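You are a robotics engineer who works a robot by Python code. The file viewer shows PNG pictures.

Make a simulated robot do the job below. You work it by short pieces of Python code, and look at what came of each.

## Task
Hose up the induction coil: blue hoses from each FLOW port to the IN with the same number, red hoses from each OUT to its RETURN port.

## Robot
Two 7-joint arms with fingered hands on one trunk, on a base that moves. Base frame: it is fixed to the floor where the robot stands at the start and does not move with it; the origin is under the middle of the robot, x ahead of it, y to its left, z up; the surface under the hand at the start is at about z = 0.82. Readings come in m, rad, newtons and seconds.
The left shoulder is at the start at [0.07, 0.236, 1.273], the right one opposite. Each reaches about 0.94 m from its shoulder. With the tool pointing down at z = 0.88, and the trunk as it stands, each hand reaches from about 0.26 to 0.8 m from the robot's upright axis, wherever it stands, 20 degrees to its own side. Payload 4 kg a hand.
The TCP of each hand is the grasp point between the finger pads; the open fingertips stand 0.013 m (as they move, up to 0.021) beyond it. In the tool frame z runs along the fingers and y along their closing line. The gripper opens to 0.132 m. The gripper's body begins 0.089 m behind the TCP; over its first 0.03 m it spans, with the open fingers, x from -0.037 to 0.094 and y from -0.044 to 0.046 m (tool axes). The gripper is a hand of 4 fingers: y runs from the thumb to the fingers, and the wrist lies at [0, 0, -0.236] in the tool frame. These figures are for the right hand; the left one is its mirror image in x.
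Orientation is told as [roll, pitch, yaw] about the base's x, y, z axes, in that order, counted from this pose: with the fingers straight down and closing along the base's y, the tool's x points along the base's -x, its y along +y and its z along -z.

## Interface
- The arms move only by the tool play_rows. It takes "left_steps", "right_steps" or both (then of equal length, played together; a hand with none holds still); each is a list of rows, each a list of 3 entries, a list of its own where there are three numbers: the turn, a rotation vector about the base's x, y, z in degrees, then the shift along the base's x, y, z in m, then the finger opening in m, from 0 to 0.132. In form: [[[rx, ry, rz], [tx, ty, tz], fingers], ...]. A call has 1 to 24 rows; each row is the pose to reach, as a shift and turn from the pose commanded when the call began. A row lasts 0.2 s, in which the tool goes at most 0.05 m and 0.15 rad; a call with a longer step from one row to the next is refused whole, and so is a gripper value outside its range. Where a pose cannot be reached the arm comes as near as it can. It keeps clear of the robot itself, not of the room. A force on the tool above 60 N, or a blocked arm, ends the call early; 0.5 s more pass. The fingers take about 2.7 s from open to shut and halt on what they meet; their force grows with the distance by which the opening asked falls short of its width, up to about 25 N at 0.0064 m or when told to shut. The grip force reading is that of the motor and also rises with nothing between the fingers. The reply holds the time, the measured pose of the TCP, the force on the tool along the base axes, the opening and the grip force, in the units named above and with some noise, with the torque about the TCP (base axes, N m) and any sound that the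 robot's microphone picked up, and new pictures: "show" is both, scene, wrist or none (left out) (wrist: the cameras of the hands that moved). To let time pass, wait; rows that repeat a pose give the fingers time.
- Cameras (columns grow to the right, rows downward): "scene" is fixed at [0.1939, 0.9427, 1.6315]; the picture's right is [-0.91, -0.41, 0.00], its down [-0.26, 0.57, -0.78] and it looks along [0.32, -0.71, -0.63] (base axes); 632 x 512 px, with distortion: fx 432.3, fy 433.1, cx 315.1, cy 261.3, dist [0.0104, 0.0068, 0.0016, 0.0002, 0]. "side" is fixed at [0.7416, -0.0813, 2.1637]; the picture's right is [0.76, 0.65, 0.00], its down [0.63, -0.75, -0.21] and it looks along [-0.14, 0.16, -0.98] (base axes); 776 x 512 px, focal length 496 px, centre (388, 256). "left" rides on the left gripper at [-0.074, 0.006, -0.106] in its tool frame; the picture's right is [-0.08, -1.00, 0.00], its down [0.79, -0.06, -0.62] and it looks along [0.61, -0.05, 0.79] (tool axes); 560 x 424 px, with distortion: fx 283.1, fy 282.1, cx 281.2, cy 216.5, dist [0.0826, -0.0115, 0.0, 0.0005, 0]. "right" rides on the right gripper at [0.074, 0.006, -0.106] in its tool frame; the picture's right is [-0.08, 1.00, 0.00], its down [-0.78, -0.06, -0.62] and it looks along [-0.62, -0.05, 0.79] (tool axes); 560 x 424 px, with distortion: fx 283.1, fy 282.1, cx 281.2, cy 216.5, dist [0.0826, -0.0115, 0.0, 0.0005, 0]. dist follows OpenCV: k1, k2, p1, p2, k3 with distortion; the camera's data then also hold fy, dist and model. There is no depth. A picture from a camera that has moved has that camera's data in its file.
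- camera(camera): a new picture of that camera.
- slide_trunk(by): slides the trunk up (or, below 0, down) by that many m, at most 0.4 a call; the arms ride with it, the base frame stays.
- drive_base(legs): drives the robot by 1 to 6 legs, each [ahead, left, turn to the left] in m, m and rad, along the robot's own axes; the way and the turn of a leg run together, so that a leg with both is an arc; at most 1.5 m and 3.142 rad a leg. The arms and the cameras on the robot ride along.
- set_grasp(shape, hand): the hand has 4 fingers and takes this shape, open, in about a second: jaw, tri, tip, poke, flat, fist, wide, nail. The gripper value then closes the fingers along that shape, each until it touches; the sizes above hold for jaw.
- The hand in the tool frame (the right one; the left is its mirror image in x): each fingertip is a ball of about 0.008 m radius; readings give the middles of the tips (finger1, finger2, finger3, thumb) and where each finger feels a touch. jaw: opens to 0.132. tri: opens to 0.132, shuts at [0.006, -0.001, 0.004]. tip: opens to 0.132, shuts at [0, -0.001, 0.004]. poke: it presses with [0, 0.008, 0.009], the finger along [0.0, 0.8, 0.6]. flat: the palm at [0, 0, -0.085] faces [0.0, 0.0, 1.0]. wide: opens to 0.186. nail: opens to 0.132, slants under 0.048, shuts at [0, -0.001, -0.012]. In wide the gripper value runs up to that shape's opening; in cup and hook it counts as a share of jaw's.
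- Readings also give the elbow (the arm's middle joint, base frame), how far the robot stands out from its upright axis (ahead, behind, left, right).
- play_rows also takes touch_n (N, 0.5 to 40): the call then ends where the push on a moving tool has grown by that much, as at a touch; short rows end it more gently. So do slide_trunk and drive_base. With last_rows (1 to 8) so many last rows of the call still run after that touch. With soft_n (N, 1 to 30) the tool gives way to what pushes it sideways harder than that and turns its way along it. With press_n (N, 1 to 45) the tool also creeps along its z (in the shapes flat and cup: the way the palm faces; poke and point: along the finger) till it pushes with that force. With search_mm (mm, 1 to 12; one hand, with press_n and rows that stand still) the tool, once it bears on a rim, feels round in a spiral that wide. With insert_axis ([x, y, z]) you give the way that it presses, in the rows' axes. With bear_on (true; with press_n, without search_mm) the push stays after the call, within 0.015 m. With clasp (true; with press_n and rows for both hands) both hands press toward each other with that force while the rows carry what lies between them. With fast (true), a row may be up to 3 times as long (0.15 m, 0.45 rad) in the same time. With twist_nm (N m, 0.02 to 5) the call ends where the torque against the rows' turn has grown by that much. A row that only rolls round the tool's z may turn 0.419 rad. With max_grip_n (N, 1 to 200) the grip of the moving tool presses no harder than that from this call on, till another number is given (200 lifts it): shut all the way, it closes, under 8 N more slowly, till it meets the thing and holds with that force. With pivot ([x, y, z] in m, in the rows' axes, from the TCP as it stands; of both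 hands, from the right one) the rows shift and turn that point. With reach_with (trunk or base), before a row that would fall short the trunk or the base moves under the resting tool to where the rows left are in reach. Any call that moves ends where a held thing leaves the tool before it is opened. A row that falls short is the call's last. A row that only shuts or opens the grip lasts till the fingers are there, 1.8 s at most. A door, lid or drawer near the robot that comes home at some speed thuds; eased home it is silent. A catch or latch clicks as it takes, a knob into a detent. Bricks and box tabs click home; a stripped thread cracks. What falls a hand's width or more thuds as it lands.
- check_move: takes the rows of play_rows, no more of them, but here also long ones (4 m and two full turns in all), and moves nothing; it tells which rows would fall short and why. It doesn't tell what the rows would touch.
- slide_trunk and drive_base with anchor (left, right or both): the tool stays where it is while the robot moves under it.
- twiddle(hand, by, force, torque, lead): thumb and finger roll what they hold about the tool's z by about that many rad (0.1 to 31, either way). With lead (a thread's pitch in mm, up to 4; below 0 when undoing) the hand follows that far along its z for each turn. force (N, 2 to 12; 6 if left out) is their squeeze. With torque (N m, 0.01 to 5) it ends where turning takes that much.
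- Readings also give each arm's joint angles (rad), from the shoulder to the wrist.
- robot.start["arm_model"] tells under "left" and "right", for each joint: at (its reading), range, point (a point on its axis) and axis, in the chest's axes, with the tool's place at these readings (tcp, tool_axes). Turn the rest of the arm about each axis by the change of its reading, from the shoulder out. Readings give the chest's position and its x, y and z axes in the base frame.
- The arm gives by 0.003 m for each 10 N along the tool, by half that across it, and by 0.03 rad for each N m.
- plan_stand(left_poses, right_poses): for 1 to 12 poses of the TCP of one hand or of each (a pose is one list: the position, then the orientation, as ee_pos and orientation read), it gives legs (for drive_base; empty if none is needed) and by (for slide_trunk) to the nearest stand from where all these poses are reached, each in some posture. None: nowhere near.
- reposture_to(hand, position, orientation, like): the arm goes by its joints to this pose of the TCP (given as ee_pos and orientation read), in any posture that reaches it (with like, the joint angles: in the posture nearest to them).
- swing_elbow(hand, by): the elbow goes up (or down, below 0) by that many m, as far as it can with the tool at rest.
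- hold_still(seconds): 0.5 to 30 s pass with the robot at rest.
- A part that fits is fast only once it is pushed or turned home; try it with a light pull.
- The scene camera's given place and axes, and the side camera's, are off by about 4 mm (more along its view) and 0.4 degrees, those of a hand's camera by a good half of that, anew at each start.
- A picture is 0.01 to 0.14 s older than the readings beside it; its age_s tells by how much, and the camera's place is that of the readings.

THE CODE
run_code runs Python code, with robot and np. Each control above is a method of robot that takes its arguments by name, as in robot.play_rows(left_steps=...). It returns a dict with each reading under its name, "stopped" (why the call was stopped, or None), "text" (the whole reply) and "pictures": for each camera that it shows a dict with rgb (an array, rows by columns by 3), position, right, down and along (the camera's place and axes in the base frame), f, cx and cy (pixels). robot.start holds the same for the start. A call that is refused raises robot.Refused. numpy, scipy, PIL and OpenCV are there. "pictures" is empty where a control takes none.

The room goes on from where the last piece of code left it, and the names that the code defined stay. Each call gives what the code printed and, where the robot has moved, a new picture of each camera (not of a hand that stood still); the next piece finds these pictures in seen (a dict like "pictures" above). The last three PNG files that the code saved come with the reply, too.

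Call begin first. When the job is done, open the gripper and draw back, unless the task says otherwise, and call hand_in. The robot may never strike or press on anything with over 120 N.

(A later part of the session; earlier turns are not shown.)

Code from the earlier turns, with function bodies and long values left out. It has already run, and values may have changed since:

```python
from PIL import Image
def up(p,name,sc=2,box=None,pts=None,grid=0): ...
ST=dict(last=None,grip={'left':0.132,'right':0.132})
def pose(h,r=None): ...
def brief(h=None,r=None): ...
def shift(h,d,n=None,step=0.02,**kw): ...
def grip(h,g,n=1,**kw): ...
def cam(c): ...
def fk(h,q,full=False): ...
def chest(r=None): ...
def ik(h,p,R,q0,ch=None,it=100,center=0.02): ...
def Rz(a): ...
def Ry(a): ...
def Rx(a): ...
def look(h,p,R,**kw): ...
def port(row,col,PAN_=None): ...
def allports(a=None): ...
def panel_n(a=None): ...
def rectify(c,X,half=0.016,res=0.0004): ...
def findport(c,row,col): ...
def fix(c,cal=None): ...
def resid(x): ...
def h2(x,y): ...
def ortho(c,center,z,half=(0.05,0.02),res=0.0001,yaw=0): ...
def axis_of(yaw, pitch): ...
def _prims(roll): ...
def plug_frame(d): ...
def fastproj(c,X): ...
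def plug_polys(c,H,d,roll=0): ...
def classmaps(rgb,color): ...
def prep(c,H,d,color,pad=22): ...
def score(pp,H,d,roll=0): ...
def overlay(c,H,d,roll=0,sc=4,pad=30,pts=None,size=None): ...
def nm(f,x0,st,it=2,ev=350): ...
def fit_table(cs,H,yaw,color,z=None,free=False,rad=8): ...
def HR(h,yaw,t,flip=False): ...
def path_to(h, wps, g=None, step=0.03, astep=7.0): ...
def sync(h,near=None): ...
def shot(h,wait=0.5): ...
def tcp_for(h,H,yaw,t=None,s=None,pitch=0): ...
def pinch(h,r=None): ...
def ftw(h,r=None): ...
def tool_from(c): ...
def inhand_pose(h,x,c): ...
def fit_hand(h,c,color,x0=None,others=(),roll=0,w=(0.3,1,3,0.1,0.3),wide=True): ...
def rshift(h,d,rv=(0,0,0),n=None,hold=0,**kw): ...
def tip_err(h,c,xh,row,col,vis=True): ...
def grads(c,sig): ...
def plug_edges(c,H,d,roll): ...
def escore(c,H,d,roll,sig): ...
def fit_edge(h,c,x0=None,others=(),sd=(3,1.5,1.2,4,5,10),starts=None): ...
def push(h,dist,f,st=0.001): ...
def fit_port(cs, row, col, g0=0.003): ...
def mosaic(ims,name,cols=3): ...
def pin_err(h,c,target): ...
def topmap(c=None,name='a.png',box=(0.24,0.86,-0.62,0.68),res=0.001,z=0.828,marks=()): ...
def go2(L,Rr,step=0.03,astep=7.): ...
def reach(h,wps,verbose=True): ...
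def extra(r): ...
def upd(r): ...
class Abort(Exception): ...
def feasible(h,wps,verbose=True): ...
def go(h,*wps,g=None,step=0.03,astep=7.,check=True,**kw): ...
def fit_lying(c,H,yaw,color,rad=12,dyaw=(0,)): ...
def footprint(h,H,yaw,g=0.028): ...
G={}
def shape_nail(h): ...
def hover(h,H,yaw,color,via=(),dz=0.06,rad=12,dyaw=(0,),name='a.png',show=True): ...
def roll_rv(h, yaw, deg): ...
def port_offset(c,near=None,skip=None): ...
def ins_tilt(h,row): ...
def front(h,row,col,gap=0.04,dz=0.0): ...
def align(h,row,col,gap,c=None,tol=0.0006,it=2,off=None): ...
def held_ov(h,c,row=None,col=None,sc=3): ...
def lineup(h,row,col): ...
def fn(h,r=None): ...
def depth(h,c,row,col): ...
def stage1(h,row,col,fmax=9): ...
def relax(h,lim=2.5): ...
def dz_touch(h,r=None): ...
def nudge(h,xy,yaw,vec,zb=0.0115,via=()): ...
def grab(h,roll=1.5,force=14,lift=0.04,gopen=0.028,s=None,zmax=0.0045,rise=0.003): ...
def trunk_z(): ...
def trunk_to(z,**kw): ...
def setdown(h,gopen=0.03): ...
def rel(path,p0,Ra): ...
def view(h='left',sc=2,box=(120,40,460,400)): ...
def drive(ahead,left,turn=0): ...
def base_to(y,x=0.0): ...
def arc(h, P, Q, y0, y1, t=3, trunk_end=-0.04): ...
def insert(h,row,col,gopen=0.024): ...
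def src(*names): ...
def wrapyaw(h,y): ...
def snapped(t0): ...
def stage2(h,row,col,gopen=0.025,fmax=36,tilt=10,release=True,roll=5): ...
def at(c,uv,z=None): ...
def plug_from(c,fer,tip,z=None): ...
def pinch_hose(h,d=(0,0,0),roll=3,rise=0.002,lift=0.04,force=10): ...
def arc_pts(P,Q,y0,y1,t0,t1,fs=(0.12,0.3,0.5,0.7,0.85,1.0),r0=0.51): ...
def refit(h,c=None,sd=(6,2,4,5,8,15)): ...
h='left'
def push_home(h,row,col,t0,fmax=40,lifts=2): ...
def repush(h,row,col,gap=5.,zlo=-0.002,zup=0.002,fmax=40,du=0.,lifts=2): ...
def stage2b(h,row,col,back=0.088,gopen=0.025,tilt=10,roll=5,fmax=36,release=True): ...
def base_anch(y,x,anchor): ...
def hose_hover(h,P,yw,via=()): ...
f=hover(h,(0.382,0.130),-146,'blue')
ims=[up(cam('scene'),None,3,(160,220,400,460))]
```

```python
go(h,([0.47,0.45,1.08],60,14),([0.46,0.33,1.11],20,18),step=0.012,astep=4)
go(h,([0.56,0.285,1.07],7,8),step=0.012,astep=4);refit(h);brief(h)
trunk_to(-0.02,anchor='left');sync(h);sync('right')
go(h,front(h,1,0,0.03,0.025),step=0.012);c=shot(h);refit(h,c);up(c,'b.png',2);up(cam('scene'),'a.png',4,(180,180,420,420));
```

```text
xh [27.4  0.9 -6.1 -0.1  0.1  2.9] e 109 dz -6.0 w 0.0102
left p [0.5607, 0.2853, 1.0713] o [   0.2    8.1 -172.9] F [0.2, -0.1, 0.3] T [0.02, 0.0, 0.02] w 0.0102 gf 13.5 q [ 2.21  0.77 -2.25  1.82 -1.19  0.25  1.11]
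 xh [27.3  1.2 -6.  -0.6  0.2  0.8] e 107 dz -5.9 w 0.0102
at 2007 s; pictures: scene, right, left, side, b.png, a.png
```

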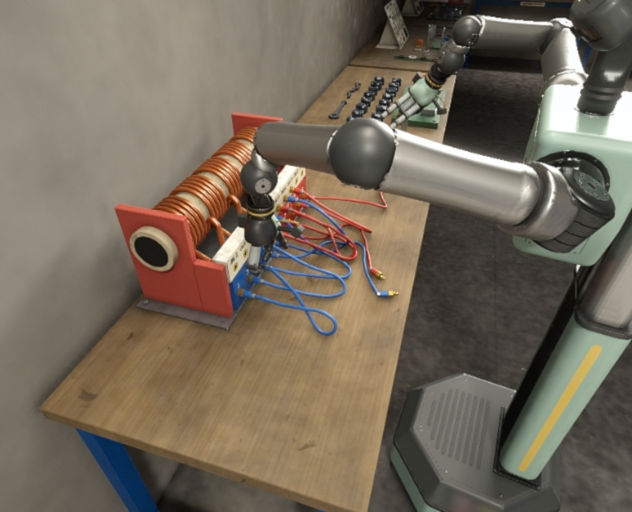

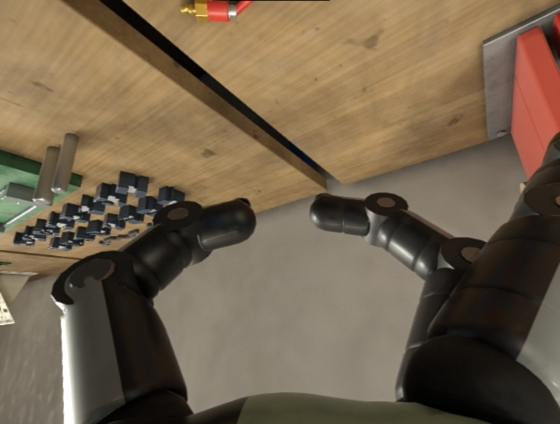

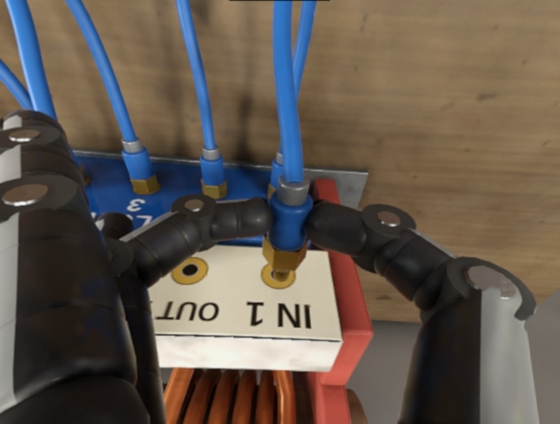

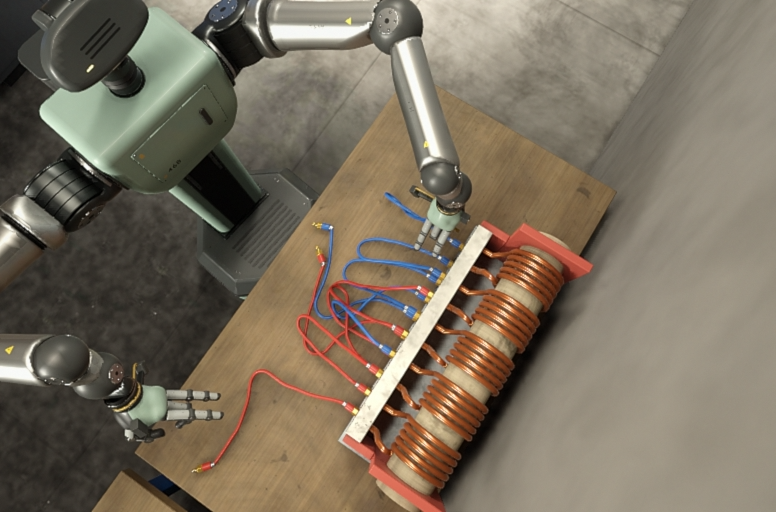

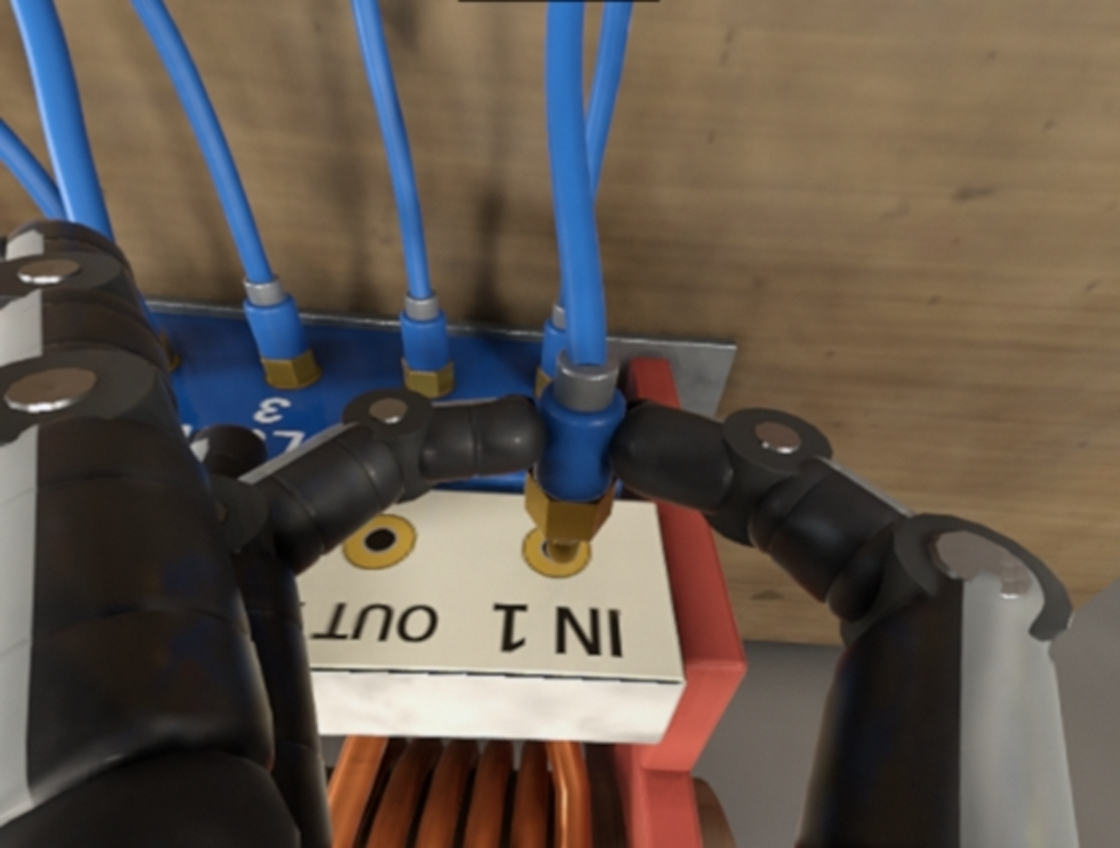

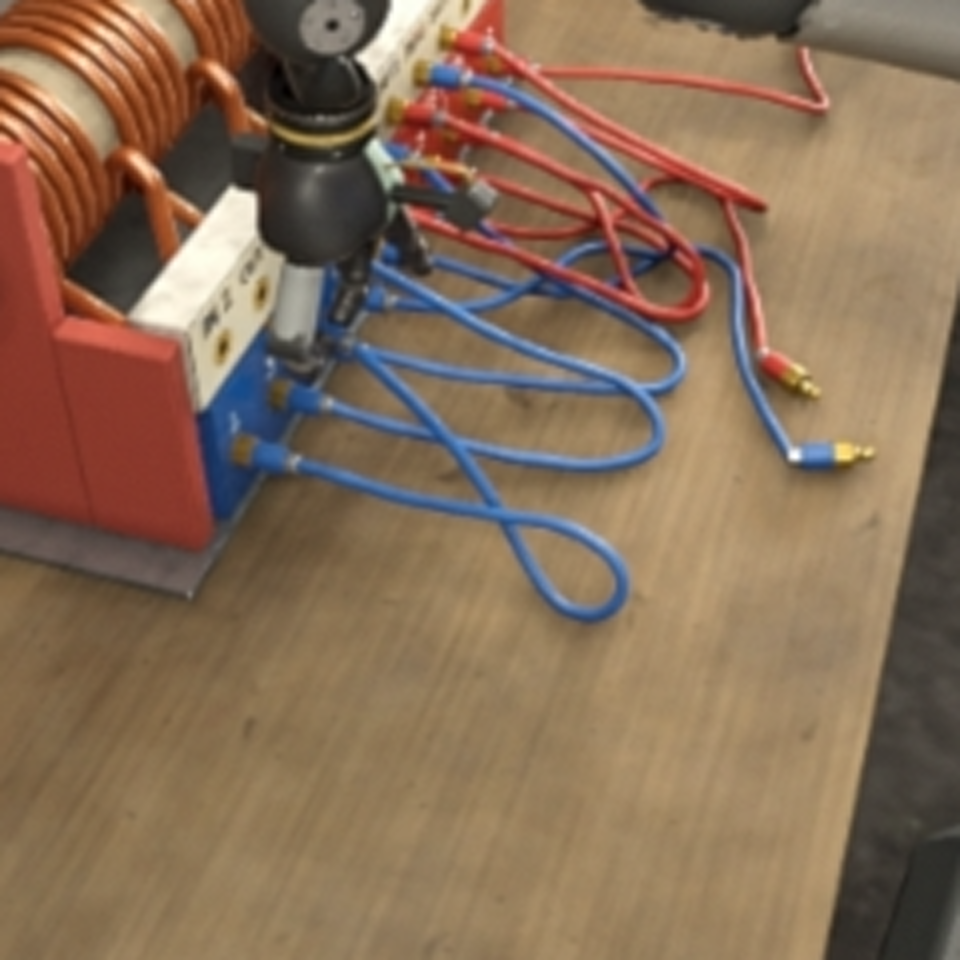

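```python
insert(h,1,0);brief(h)
go(h,([0.60,0.28,1.06],7,10),([0.48,0.20,1.04],-60,5))
f=hover(h,(0.349,0.080),-153,'blue');brief(h)
```

```text
xh [27.3  1.2 -6.  -0.6  0.2  1. ] e 109 dz -5.9 w 0.0102
 aligned 0.016 [-0.  -1.   0.7] ang 0.8 off [-0.1  0.6  0.9] 1
 xh [27.3  1.2 -6.  -0.7  0.2  0.9] e 120 dz -6.0 w 0.0102
 aligned 0.004 [0.1 0.7 0.5] ang 0.8 off [-0.1  0.8  1. ] 0
 stage1 [(2.7, 0.1), (4.7, 1.8), (7.9, 5.1), (8.1, 7.1), (11.5, 5.3)] [11.5 -0.3  0.1] [-5.2, -2.9, -1.0]
 released: gap,yaw,pitch [ 7.9 -0.8 -0.8]
  > heard: snap
 push ['s57.3 u-0.3 z2.8 F-0/0.4/0.1', 's55.2 u1.0 z3.0 F3/0.0/0.2', 's53.5 u1.1 z1.2 F13/-0.2/0.4', 's53.9 u0.3 z2.2 F18/-0.5/0.3', 's52.3 u1.8 z2.5 F20/0.1/0.3', 's51.0 u1.6 z5.3 F20/-0.6/0.1', 's48.3 u0.6 z4.5 F18/-0.0/0.5']
 after: snap True gap,yaw,pitch [-0.8 -2.6  0.8]
left p [0.6367, 0.2694, 1.0244] o [   5.5    9.7 -172.4] F [0.0, -1.0, 0.0] T [0.01, 0.02, 0.03] w 0.0224 gf 0.1 q [ 2.05  0.7  -2.12  1.52 -1.18  0.3   0.96]
hover [0.3486 0.0815 0.8295] yaw -152.8 pitch 2.2 roll 22.5 v 542 e 92
left p [0.3729, 0.0944, 0.8777] o [ 0.3  3.4 27.4] F [-0.2, -0.4, -0.4] T [-0.01, 0.0, 0.0] w 0.0261 gf 0.1 q [ 1.94  0.37 -2.22  2.2  -0.93  0.05 -0.95]
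at 2046 s; pictures: scene, left, side, b.png, a.png
```

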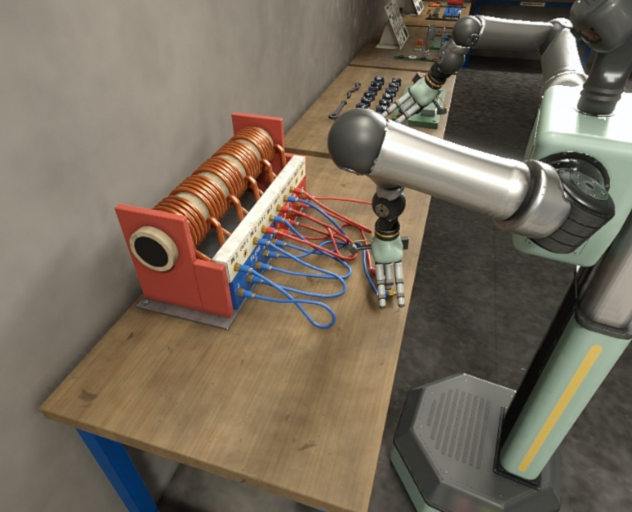

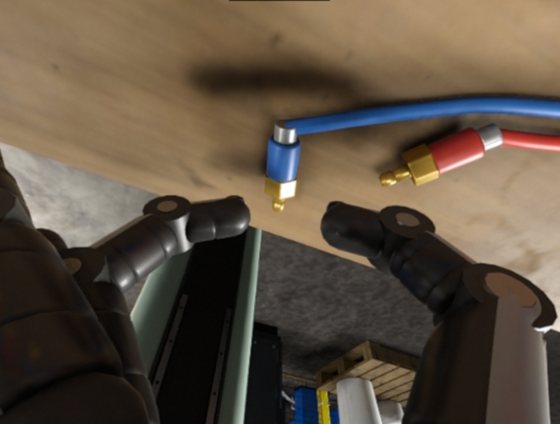

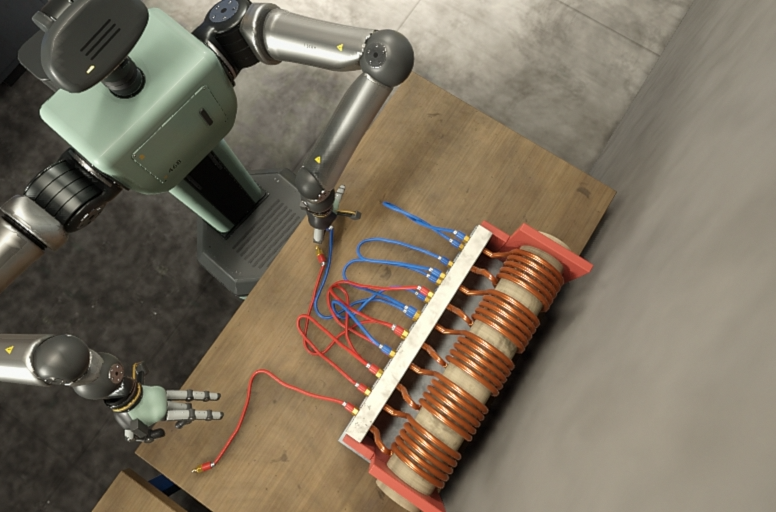

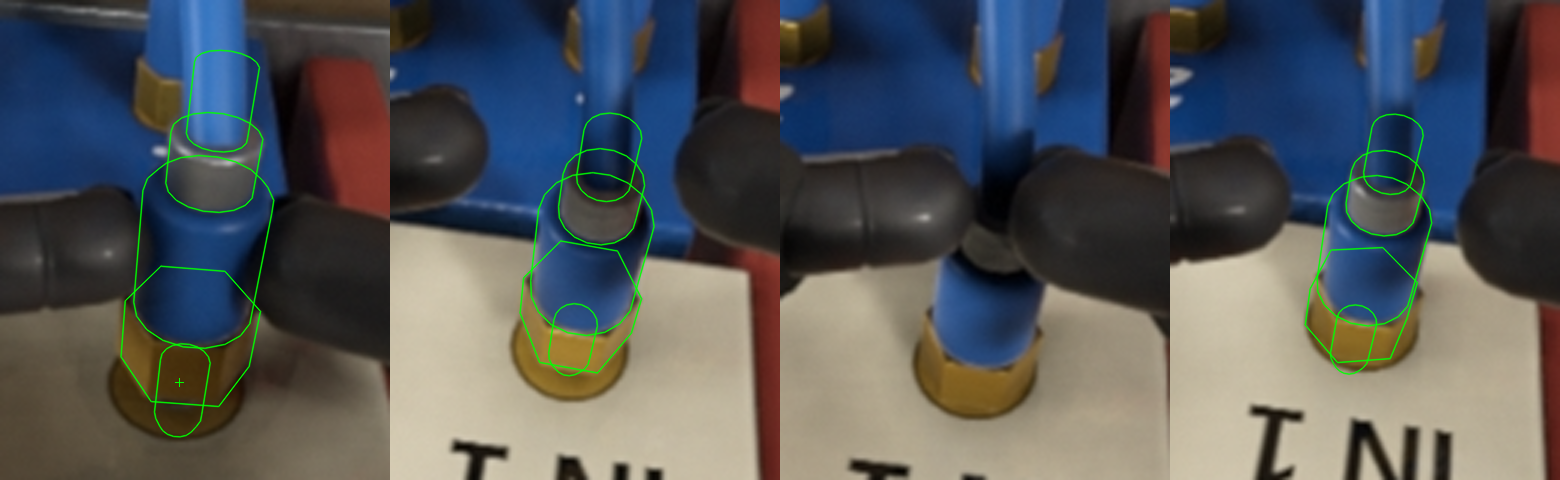

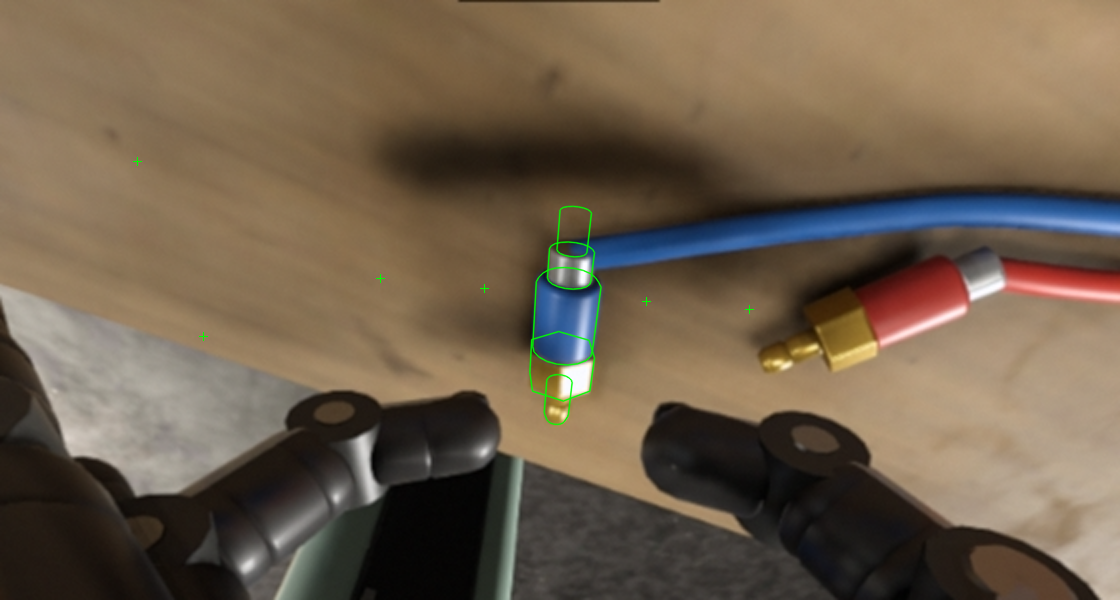

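```python
grab(h,s=0.029);brief(h)
go(h,([0.40,0.06,0.94],-150,3),step=0.012)
trunk_to(0.04,anchor='left')
base_anch(-0.22,-0.02,'left');refit(h);brief()
```

```text
down: ball height -0.2 mm [1.0, 0.5, 2.7] [None, None, None, [-0.0009, -0.022, -0.0027]]
 open: xh [ 29.5  -0.4  -4.2   0.3  -1.  -28.9] e 128 True
 shut 0.0138 [-0.1, -0.7, 0.5] ([-0.0003, 0.008, -0.0122], [0.0001, -0.0099, -0.0119])
 xh [ 29.6   1.3  -4.4  -0.3  -2.3 -34.5] e 105 dz None w 0.0121
left p [0.3705, 0.0972, 0.8608] o [ 1.3  2.9 27. ] F [0.5, -0.2, -0.4] T [0.0, -0.01, 0.03] w 0.0121 gf 14.7 q [ 1.81  0.41 -2.13  2.17 -1.05 -0.01 -0.99]
[-0.0241, -0.221, -0.008] None
 xh [ 29.1   1.2  -4.1  -0.4  -1.8 -25.4] e 138 dz None w 0.0121
left p [0.4014, 0.0588, 0.941] o [ 0.2  3.1 30. ] F [-0.3, -0.9, -0.8] T [0.02, -0.05, 0.01] w 0.0121 gf 14.5 q [ 2.01  0.91 -2.35  2.12 -1.07  0.07 -1.5 ]
right p [0.4754, -0.6823, 1.1615] o [ -0.1 -31.9 -25. ] F [-0.5, 1.3, 0.4] T [-0.01, -0.01, -0.02] w 0.022 gf 0.1 q [ 2.79  1.31 -2.51  2.19 -1.44 -0.16  1.19]
at 2068 s; pictures: scene, right, left, side, b.png
```

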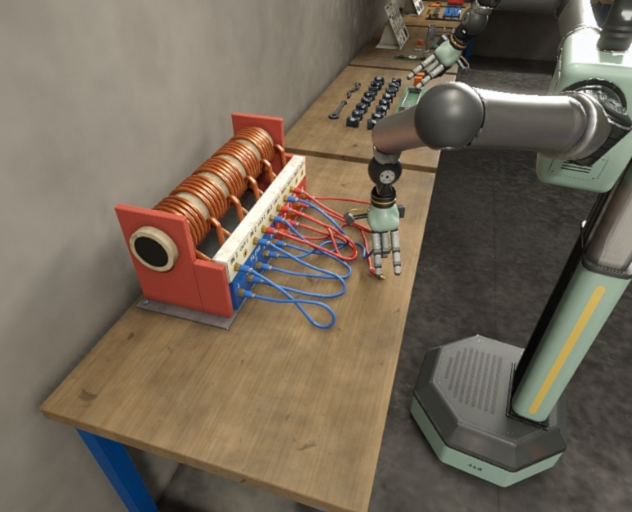

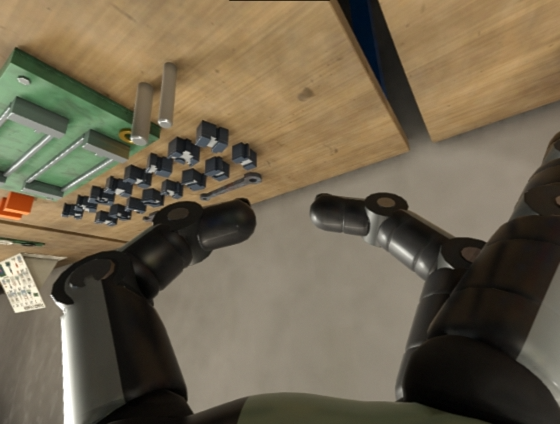

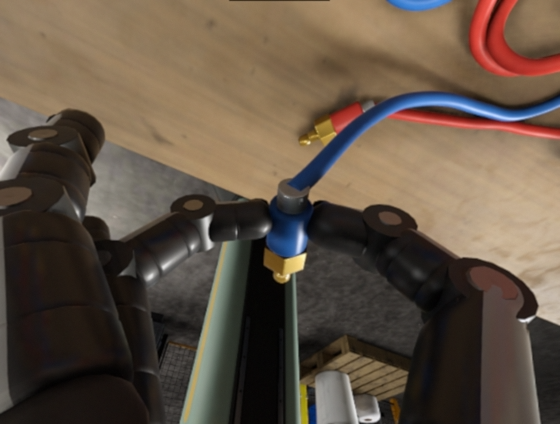

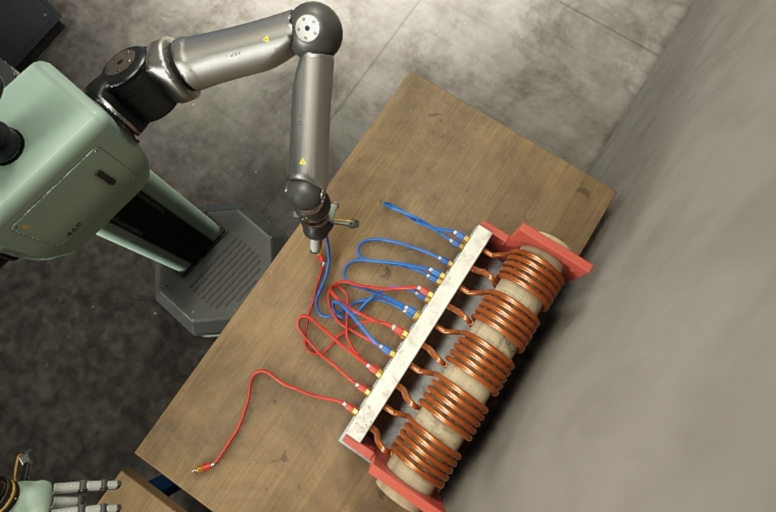

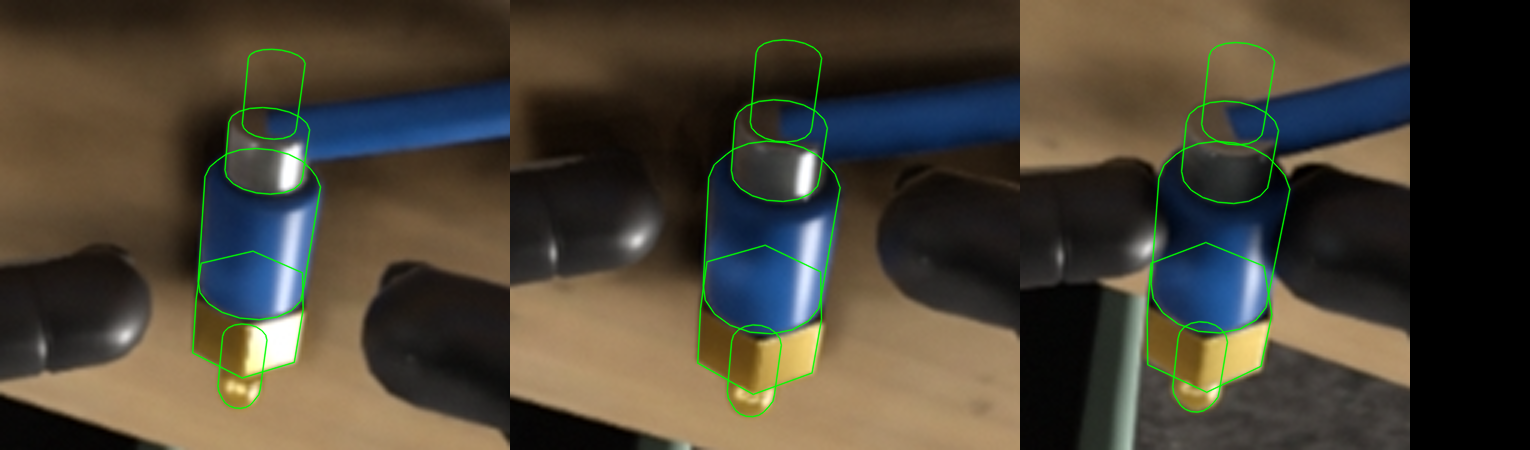

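```python
go(h,([0.41,-0.04,1.0],-145,3),([0.44,-0.13,1.02],-110,3),step=0.012,astep=5);brief(h)
base_anch(-0.40,0.02,'left')
go(h,([0.51,-0.18,1.03],-55,3),([0.58,-0.18,1.03],5,5),step=0.012,astep=5);brief(h);refit(h)
trunk_to(-0.01,anchor='left');sync(h);sync('right')
go(h,front(h,1,8,0.03,0.025),step=0.012);c=shot(h);refit(h,c);brief(h);up(c,'b.png',2);up(cam('scene'),'a.png',5,(230,130,430,330));
```

```text
left p [0.4385, -0.1296, 1.0197] o [ 0.1  3.2 69.7] F [-0.4, 0.0, 0.0] T [0.0, 0.01, -0.01] w 0.0119 gf 14.4 q [ 1.97  0.47 -2.    2.   -1.16  0.25 -0.41]
[0.0169, -0.4054, -0.002] None
left p [0.5818, -0.1823, 1.0289] o [  -0.1    4.8 -175.1] F [0.2, 0.3, -0.4] T [0.03, 0.0, -0.02] w 0.0119 gf 13.9 q [ 1.95  0.67 -2.02  1.77 -1.26  0.16  1.17]
 xh [ 29.4   1.3  -4.5  -0.1  -3.3 -26.6] e 122 dz None w 0.0119
 xh [ 29.6   1.4  -4.5  -0.1  -3.6 -26.9] e 108 dz None w 0.0119
left p [0.6778, -0.1758, 0.9718] o [   0.2    6.3 -172.7] F [-1.5, -0.4, -0.4] T [0.01, 0.0, 0.0] w 0.0119 gf 14.1 q [ 1.9   0.48 -2.12  1.34 -1.19  0.28  1.  ]
at 2088 s; pictures: scene, right, left, side, b.png, a.png
```

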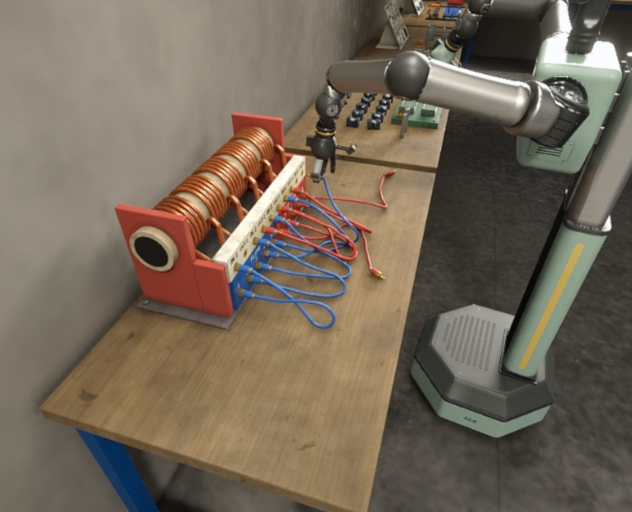

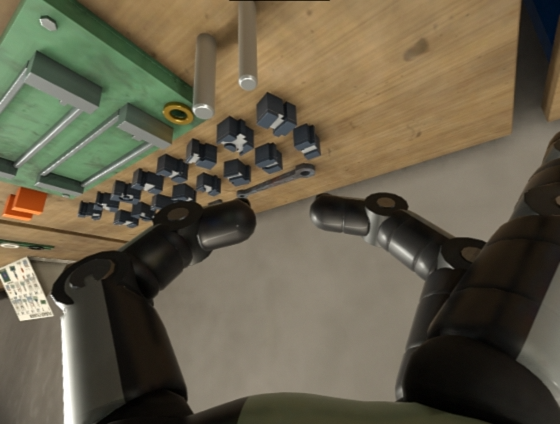

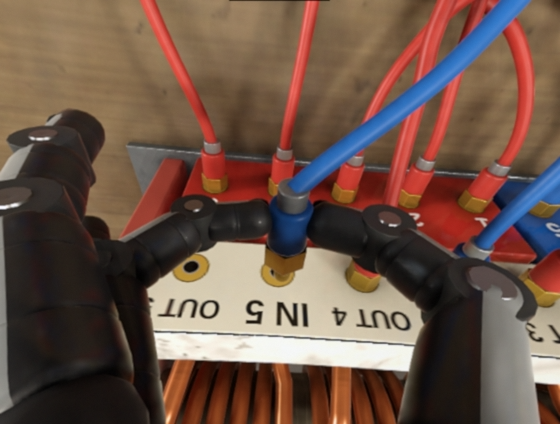

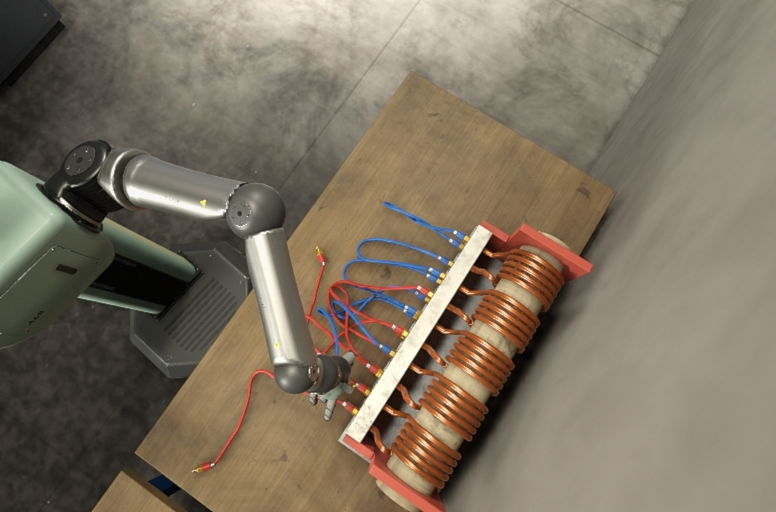

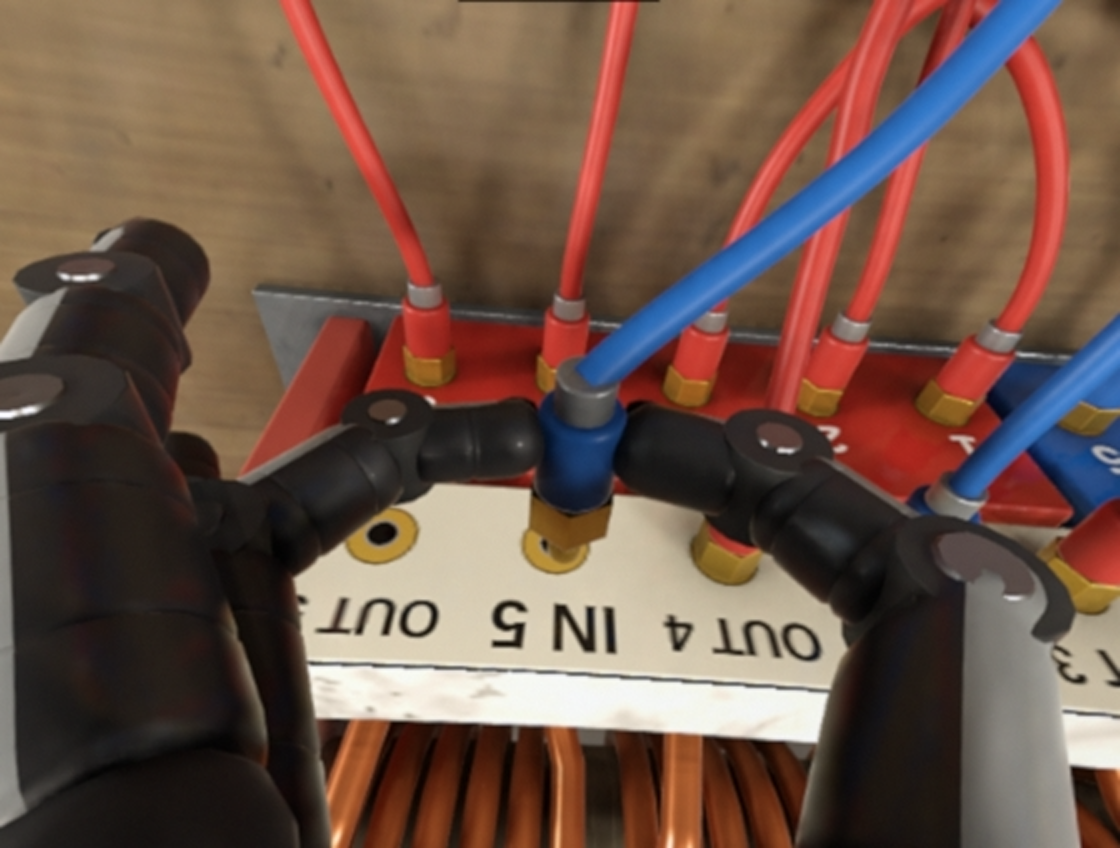

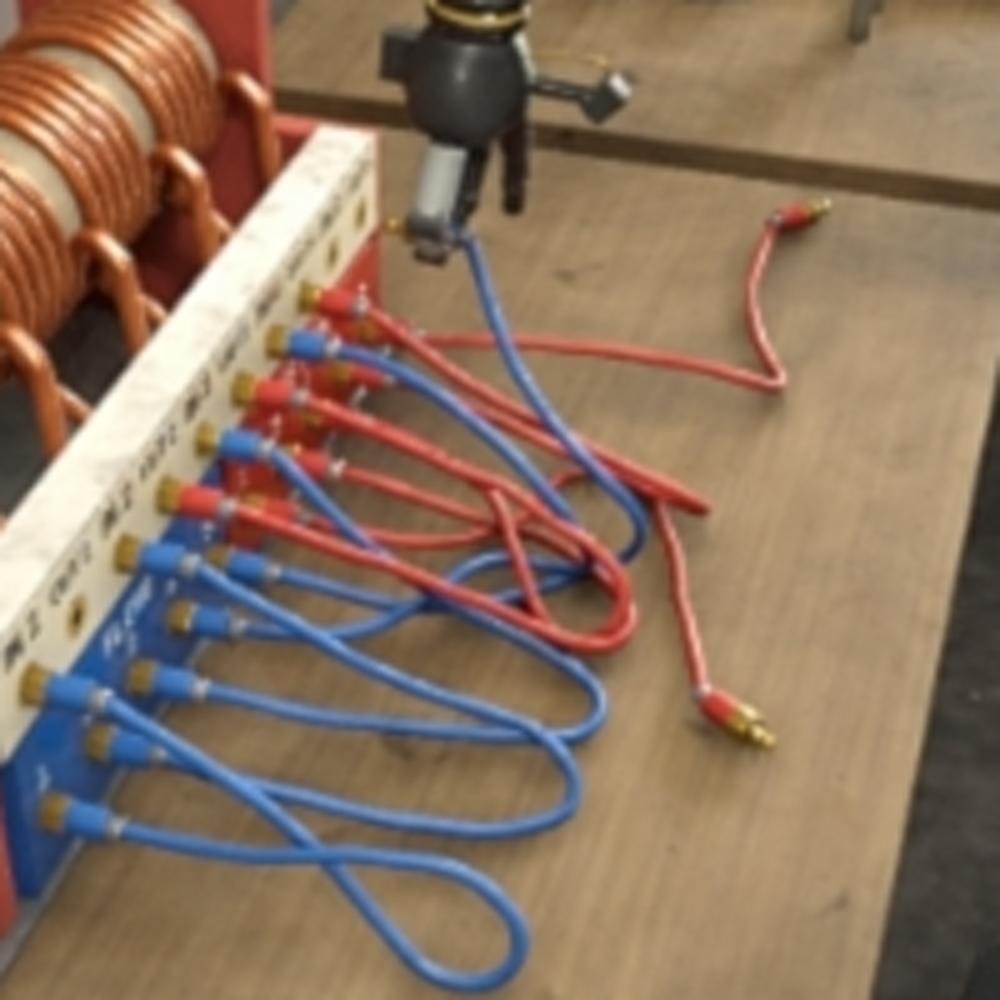

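```python
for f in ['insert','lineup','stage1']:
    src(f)
c=shot('left');up(c,'a.png',2) if False else None
Image.fromarray(c['rgb']).resize((1120,848)).save('a.png')
brief(ST['last']) if False else None
print(G['left'])
```

```text
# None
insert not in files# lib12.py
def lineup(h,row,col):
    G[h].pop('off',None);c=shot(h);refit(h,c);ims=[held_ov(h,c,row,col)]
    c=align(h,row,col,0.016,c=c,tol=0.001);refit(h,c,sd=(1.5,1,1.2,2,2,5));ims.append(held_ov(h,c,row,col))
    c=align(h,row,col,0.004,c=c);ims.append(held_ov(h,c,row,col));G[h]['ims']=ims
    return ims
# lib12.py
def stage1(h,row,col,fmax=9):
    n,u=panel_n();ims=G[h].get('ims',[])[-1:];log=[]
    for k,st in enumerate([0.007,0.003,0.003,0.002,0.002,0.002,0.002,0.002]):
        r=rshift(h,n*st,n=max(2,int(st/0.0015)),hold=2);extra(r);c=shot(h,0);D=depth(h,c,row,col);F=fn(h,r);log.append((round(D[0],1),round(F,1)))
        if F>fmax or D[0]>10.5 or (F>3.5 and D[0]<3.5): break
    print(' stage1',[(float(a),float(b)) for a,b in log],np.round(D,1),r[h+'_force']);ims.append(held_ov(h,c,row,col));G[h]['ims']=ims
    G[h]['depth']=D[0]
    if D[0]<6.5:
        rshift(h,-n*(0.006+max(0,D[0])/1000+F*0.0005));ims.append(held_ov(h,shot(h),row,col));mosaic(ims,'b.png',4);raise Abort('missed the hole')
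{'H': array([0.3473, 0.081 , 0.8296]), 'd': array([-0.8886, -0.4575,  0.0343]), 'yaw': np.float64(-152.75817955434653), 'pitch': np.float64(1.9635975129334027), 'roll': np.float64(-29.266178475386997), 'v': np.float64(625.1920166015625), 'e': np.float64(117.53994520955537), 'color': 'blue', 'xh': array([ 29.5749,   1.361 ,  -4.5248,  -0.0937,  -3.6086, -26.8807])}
at 2088 s; pictures: scene, side, a.png
```

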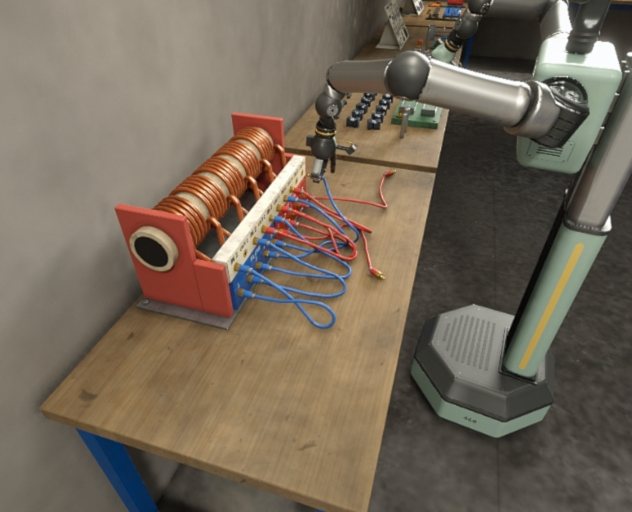

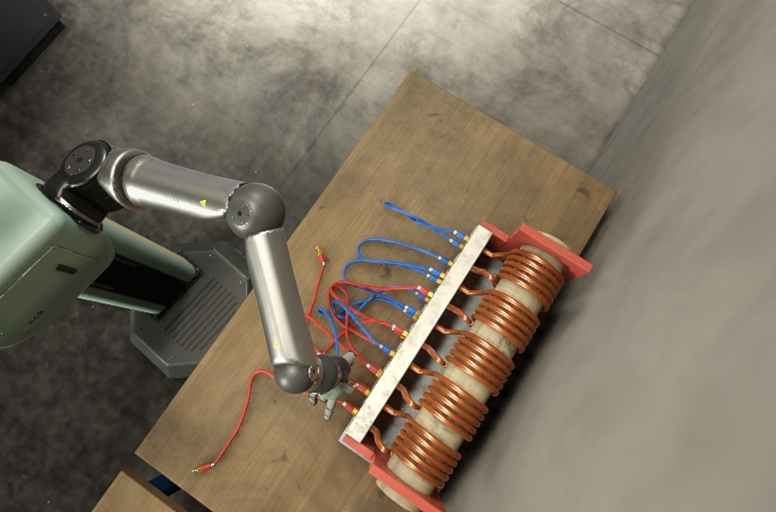

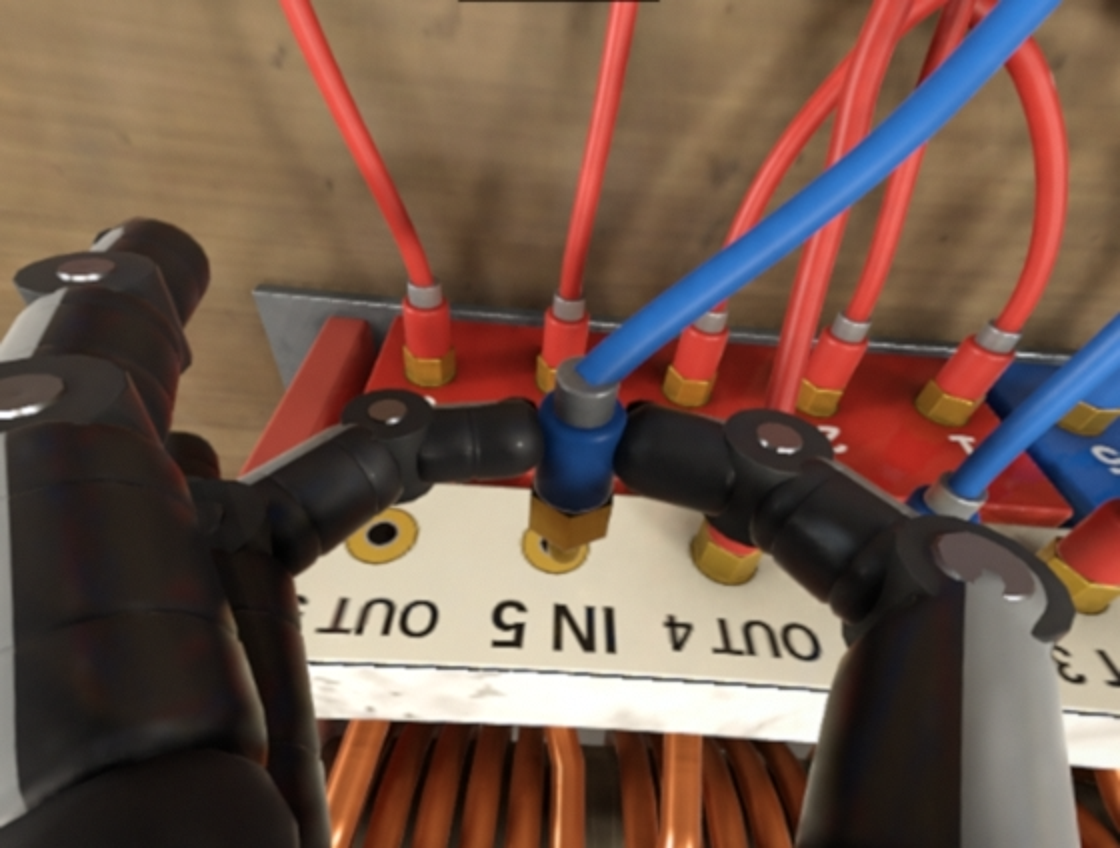

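```python
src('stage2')
h='left'
ims=lineup(h,1,8)
stage1(h,1,8)
mosaic(G[h]['ims'],'b.png',4)
c=shot(h);Image.fromarray(c['rgb']).resize((1120,848)).save('a.png')
```

```text
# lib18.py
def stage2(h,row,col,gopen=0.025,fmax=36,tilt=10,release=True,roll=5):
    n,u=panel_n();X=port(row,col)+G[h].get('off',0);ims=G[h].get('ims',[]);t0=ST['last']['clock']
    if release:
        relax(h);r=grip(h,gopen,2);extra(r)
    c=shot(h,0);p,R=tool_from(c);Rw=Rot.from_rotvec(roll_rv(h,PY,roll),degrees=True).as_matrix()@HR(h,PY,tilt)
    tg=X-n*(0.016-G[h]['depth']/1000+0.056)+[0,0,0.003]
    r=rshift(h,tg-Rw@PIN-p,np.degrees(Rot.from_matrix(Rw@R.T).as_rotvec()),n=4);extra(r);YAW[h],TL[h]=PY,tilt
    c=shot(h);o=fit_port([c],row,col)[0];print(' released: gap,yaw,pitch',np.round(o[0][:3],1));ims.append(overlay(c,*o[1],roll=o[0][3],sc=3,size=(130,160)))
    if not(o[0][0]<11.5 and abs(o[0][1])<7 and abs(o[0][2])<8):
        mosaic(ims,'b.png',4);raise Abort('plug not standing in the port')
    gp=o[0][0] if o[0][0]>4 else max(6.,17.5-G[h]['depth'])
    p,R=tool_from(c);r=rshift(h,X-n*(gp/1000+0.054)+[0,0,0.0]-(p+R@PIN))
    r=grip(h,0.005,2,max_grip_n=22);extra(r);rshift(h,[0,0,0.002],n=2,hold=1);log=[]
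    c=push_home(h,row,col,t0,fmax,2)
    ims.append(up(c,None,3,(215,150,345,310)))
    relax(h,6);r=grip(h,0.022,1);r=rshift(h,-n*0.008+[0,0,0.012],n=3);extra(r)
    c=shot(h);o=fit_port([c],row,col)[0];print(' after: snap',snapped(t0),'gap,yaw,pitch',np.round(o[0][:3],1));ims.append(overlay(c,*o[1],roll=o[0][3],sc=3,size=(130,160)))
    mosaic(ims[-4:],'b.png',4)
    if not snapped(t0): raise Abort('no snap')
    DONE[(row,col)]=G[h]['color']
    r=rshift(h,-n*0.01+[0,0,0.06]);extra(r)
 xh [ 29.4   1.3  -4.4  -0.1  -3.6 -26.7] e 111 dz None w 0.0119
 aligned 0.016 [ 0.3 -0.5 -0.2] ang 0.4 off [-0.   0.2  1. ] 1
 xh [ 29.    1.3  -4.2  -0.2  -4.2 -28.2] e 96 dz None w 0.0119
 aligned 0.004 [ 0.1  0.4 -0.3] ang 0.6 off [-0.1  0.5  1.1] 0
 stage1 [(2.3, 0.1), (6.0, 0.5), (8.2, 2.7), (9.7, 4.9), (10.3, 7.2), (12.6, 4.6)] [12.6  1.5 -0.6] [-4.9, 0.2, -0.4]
at 2098 s; pictures: scene, left, side, b.png, a.png
```

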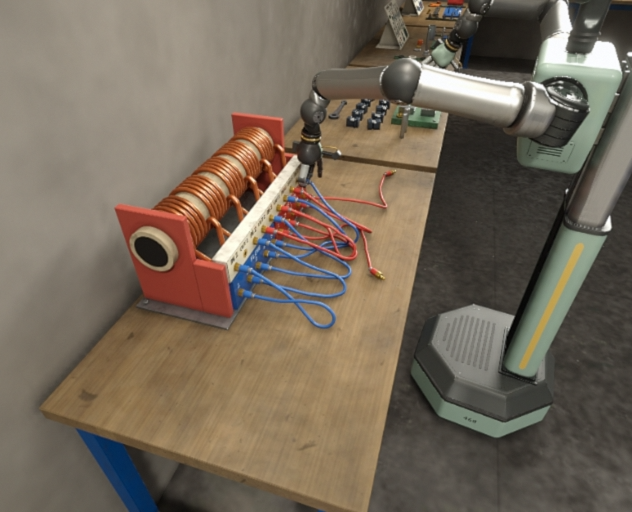

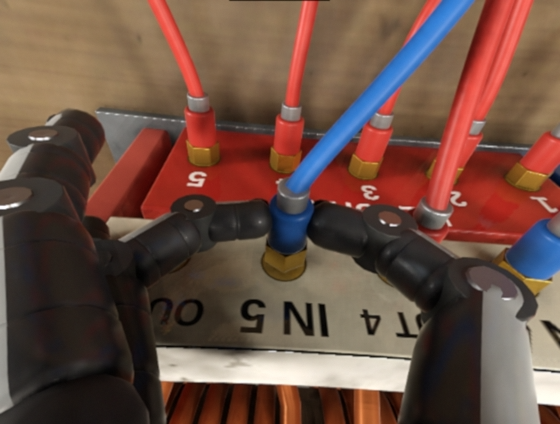

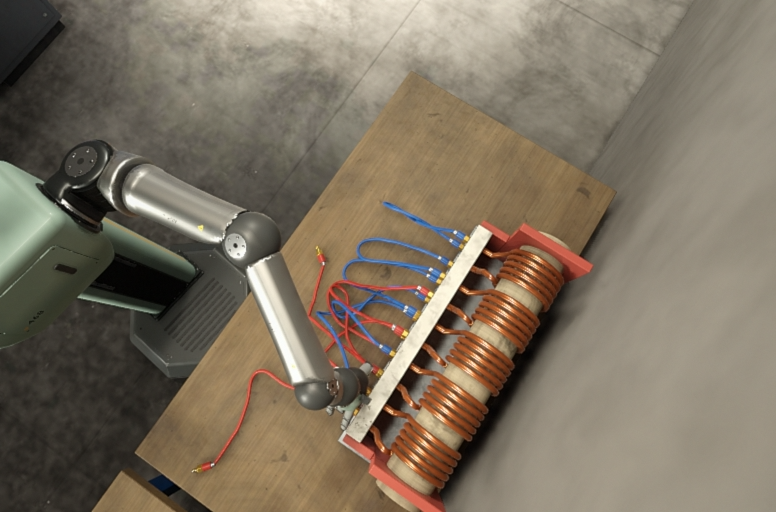

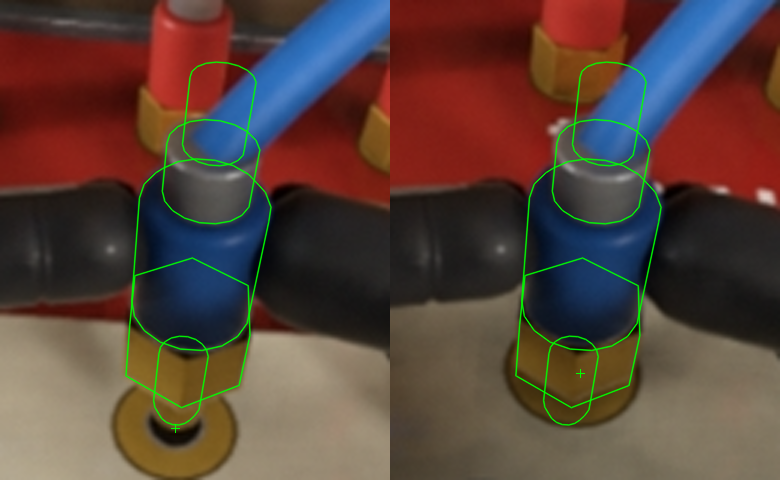

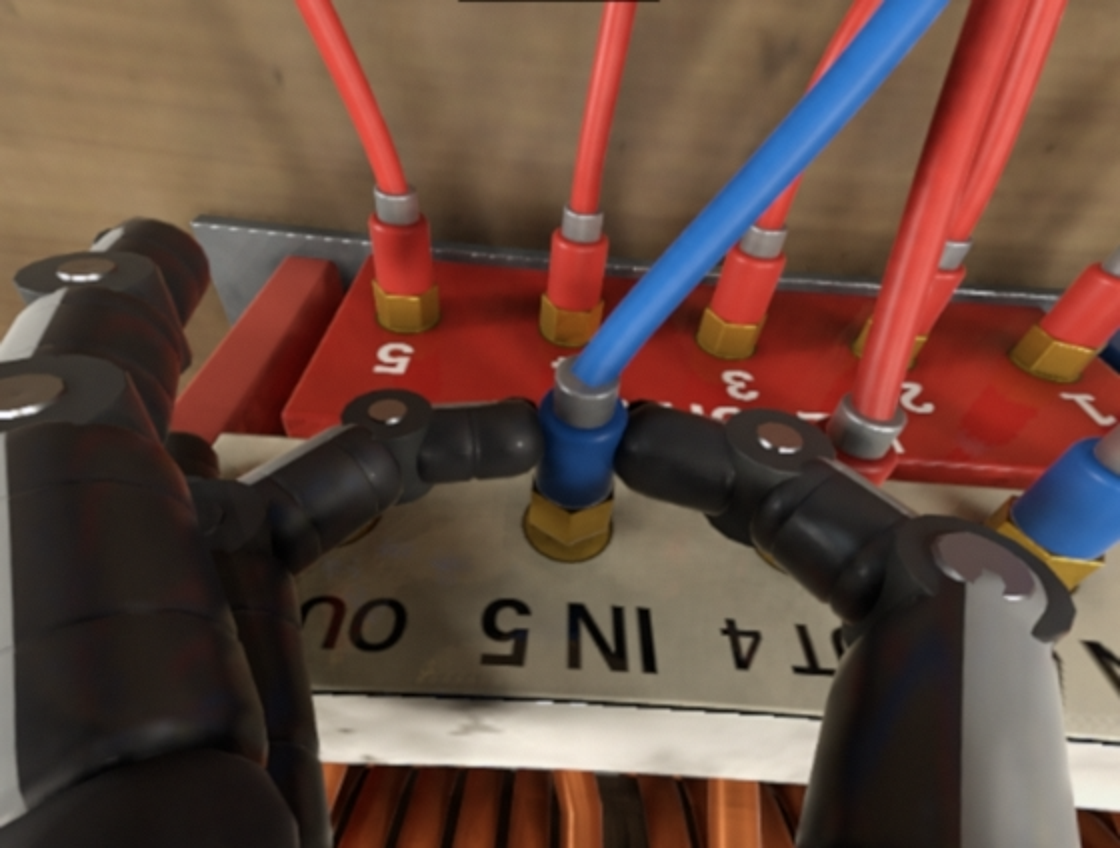

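```python
stage2b(h,1,8)
c=shot(h);Image.fromarray(c['rgb']).resize((1120,848)).save('a.png')
```

```text
released: gap,yaw,pitch [ 9.4 -0.4  0.1]
  > heard: snap
 push ['s57.5 u-1.3 z0.4 F2/0.0/0.1', 's54.4 u0.2 z0.3 F8/0.2/0.6', 's51.8 u0.3 z0.8 F18/0.2/1.8', 's53.3 u0.2 z0.9 F18/-0.5/2.1', 's51.3 u-0.4 z3.0 F18/-0.4/-0.1', 's47.9 u-0.9 z3.5 F15/-0.2/0.1']
 after: snap True gap,yaw,pitch [-0.1 -0.8  0.5]
at 2123 s; pictures: scene, left, side, b.png, a.png
```

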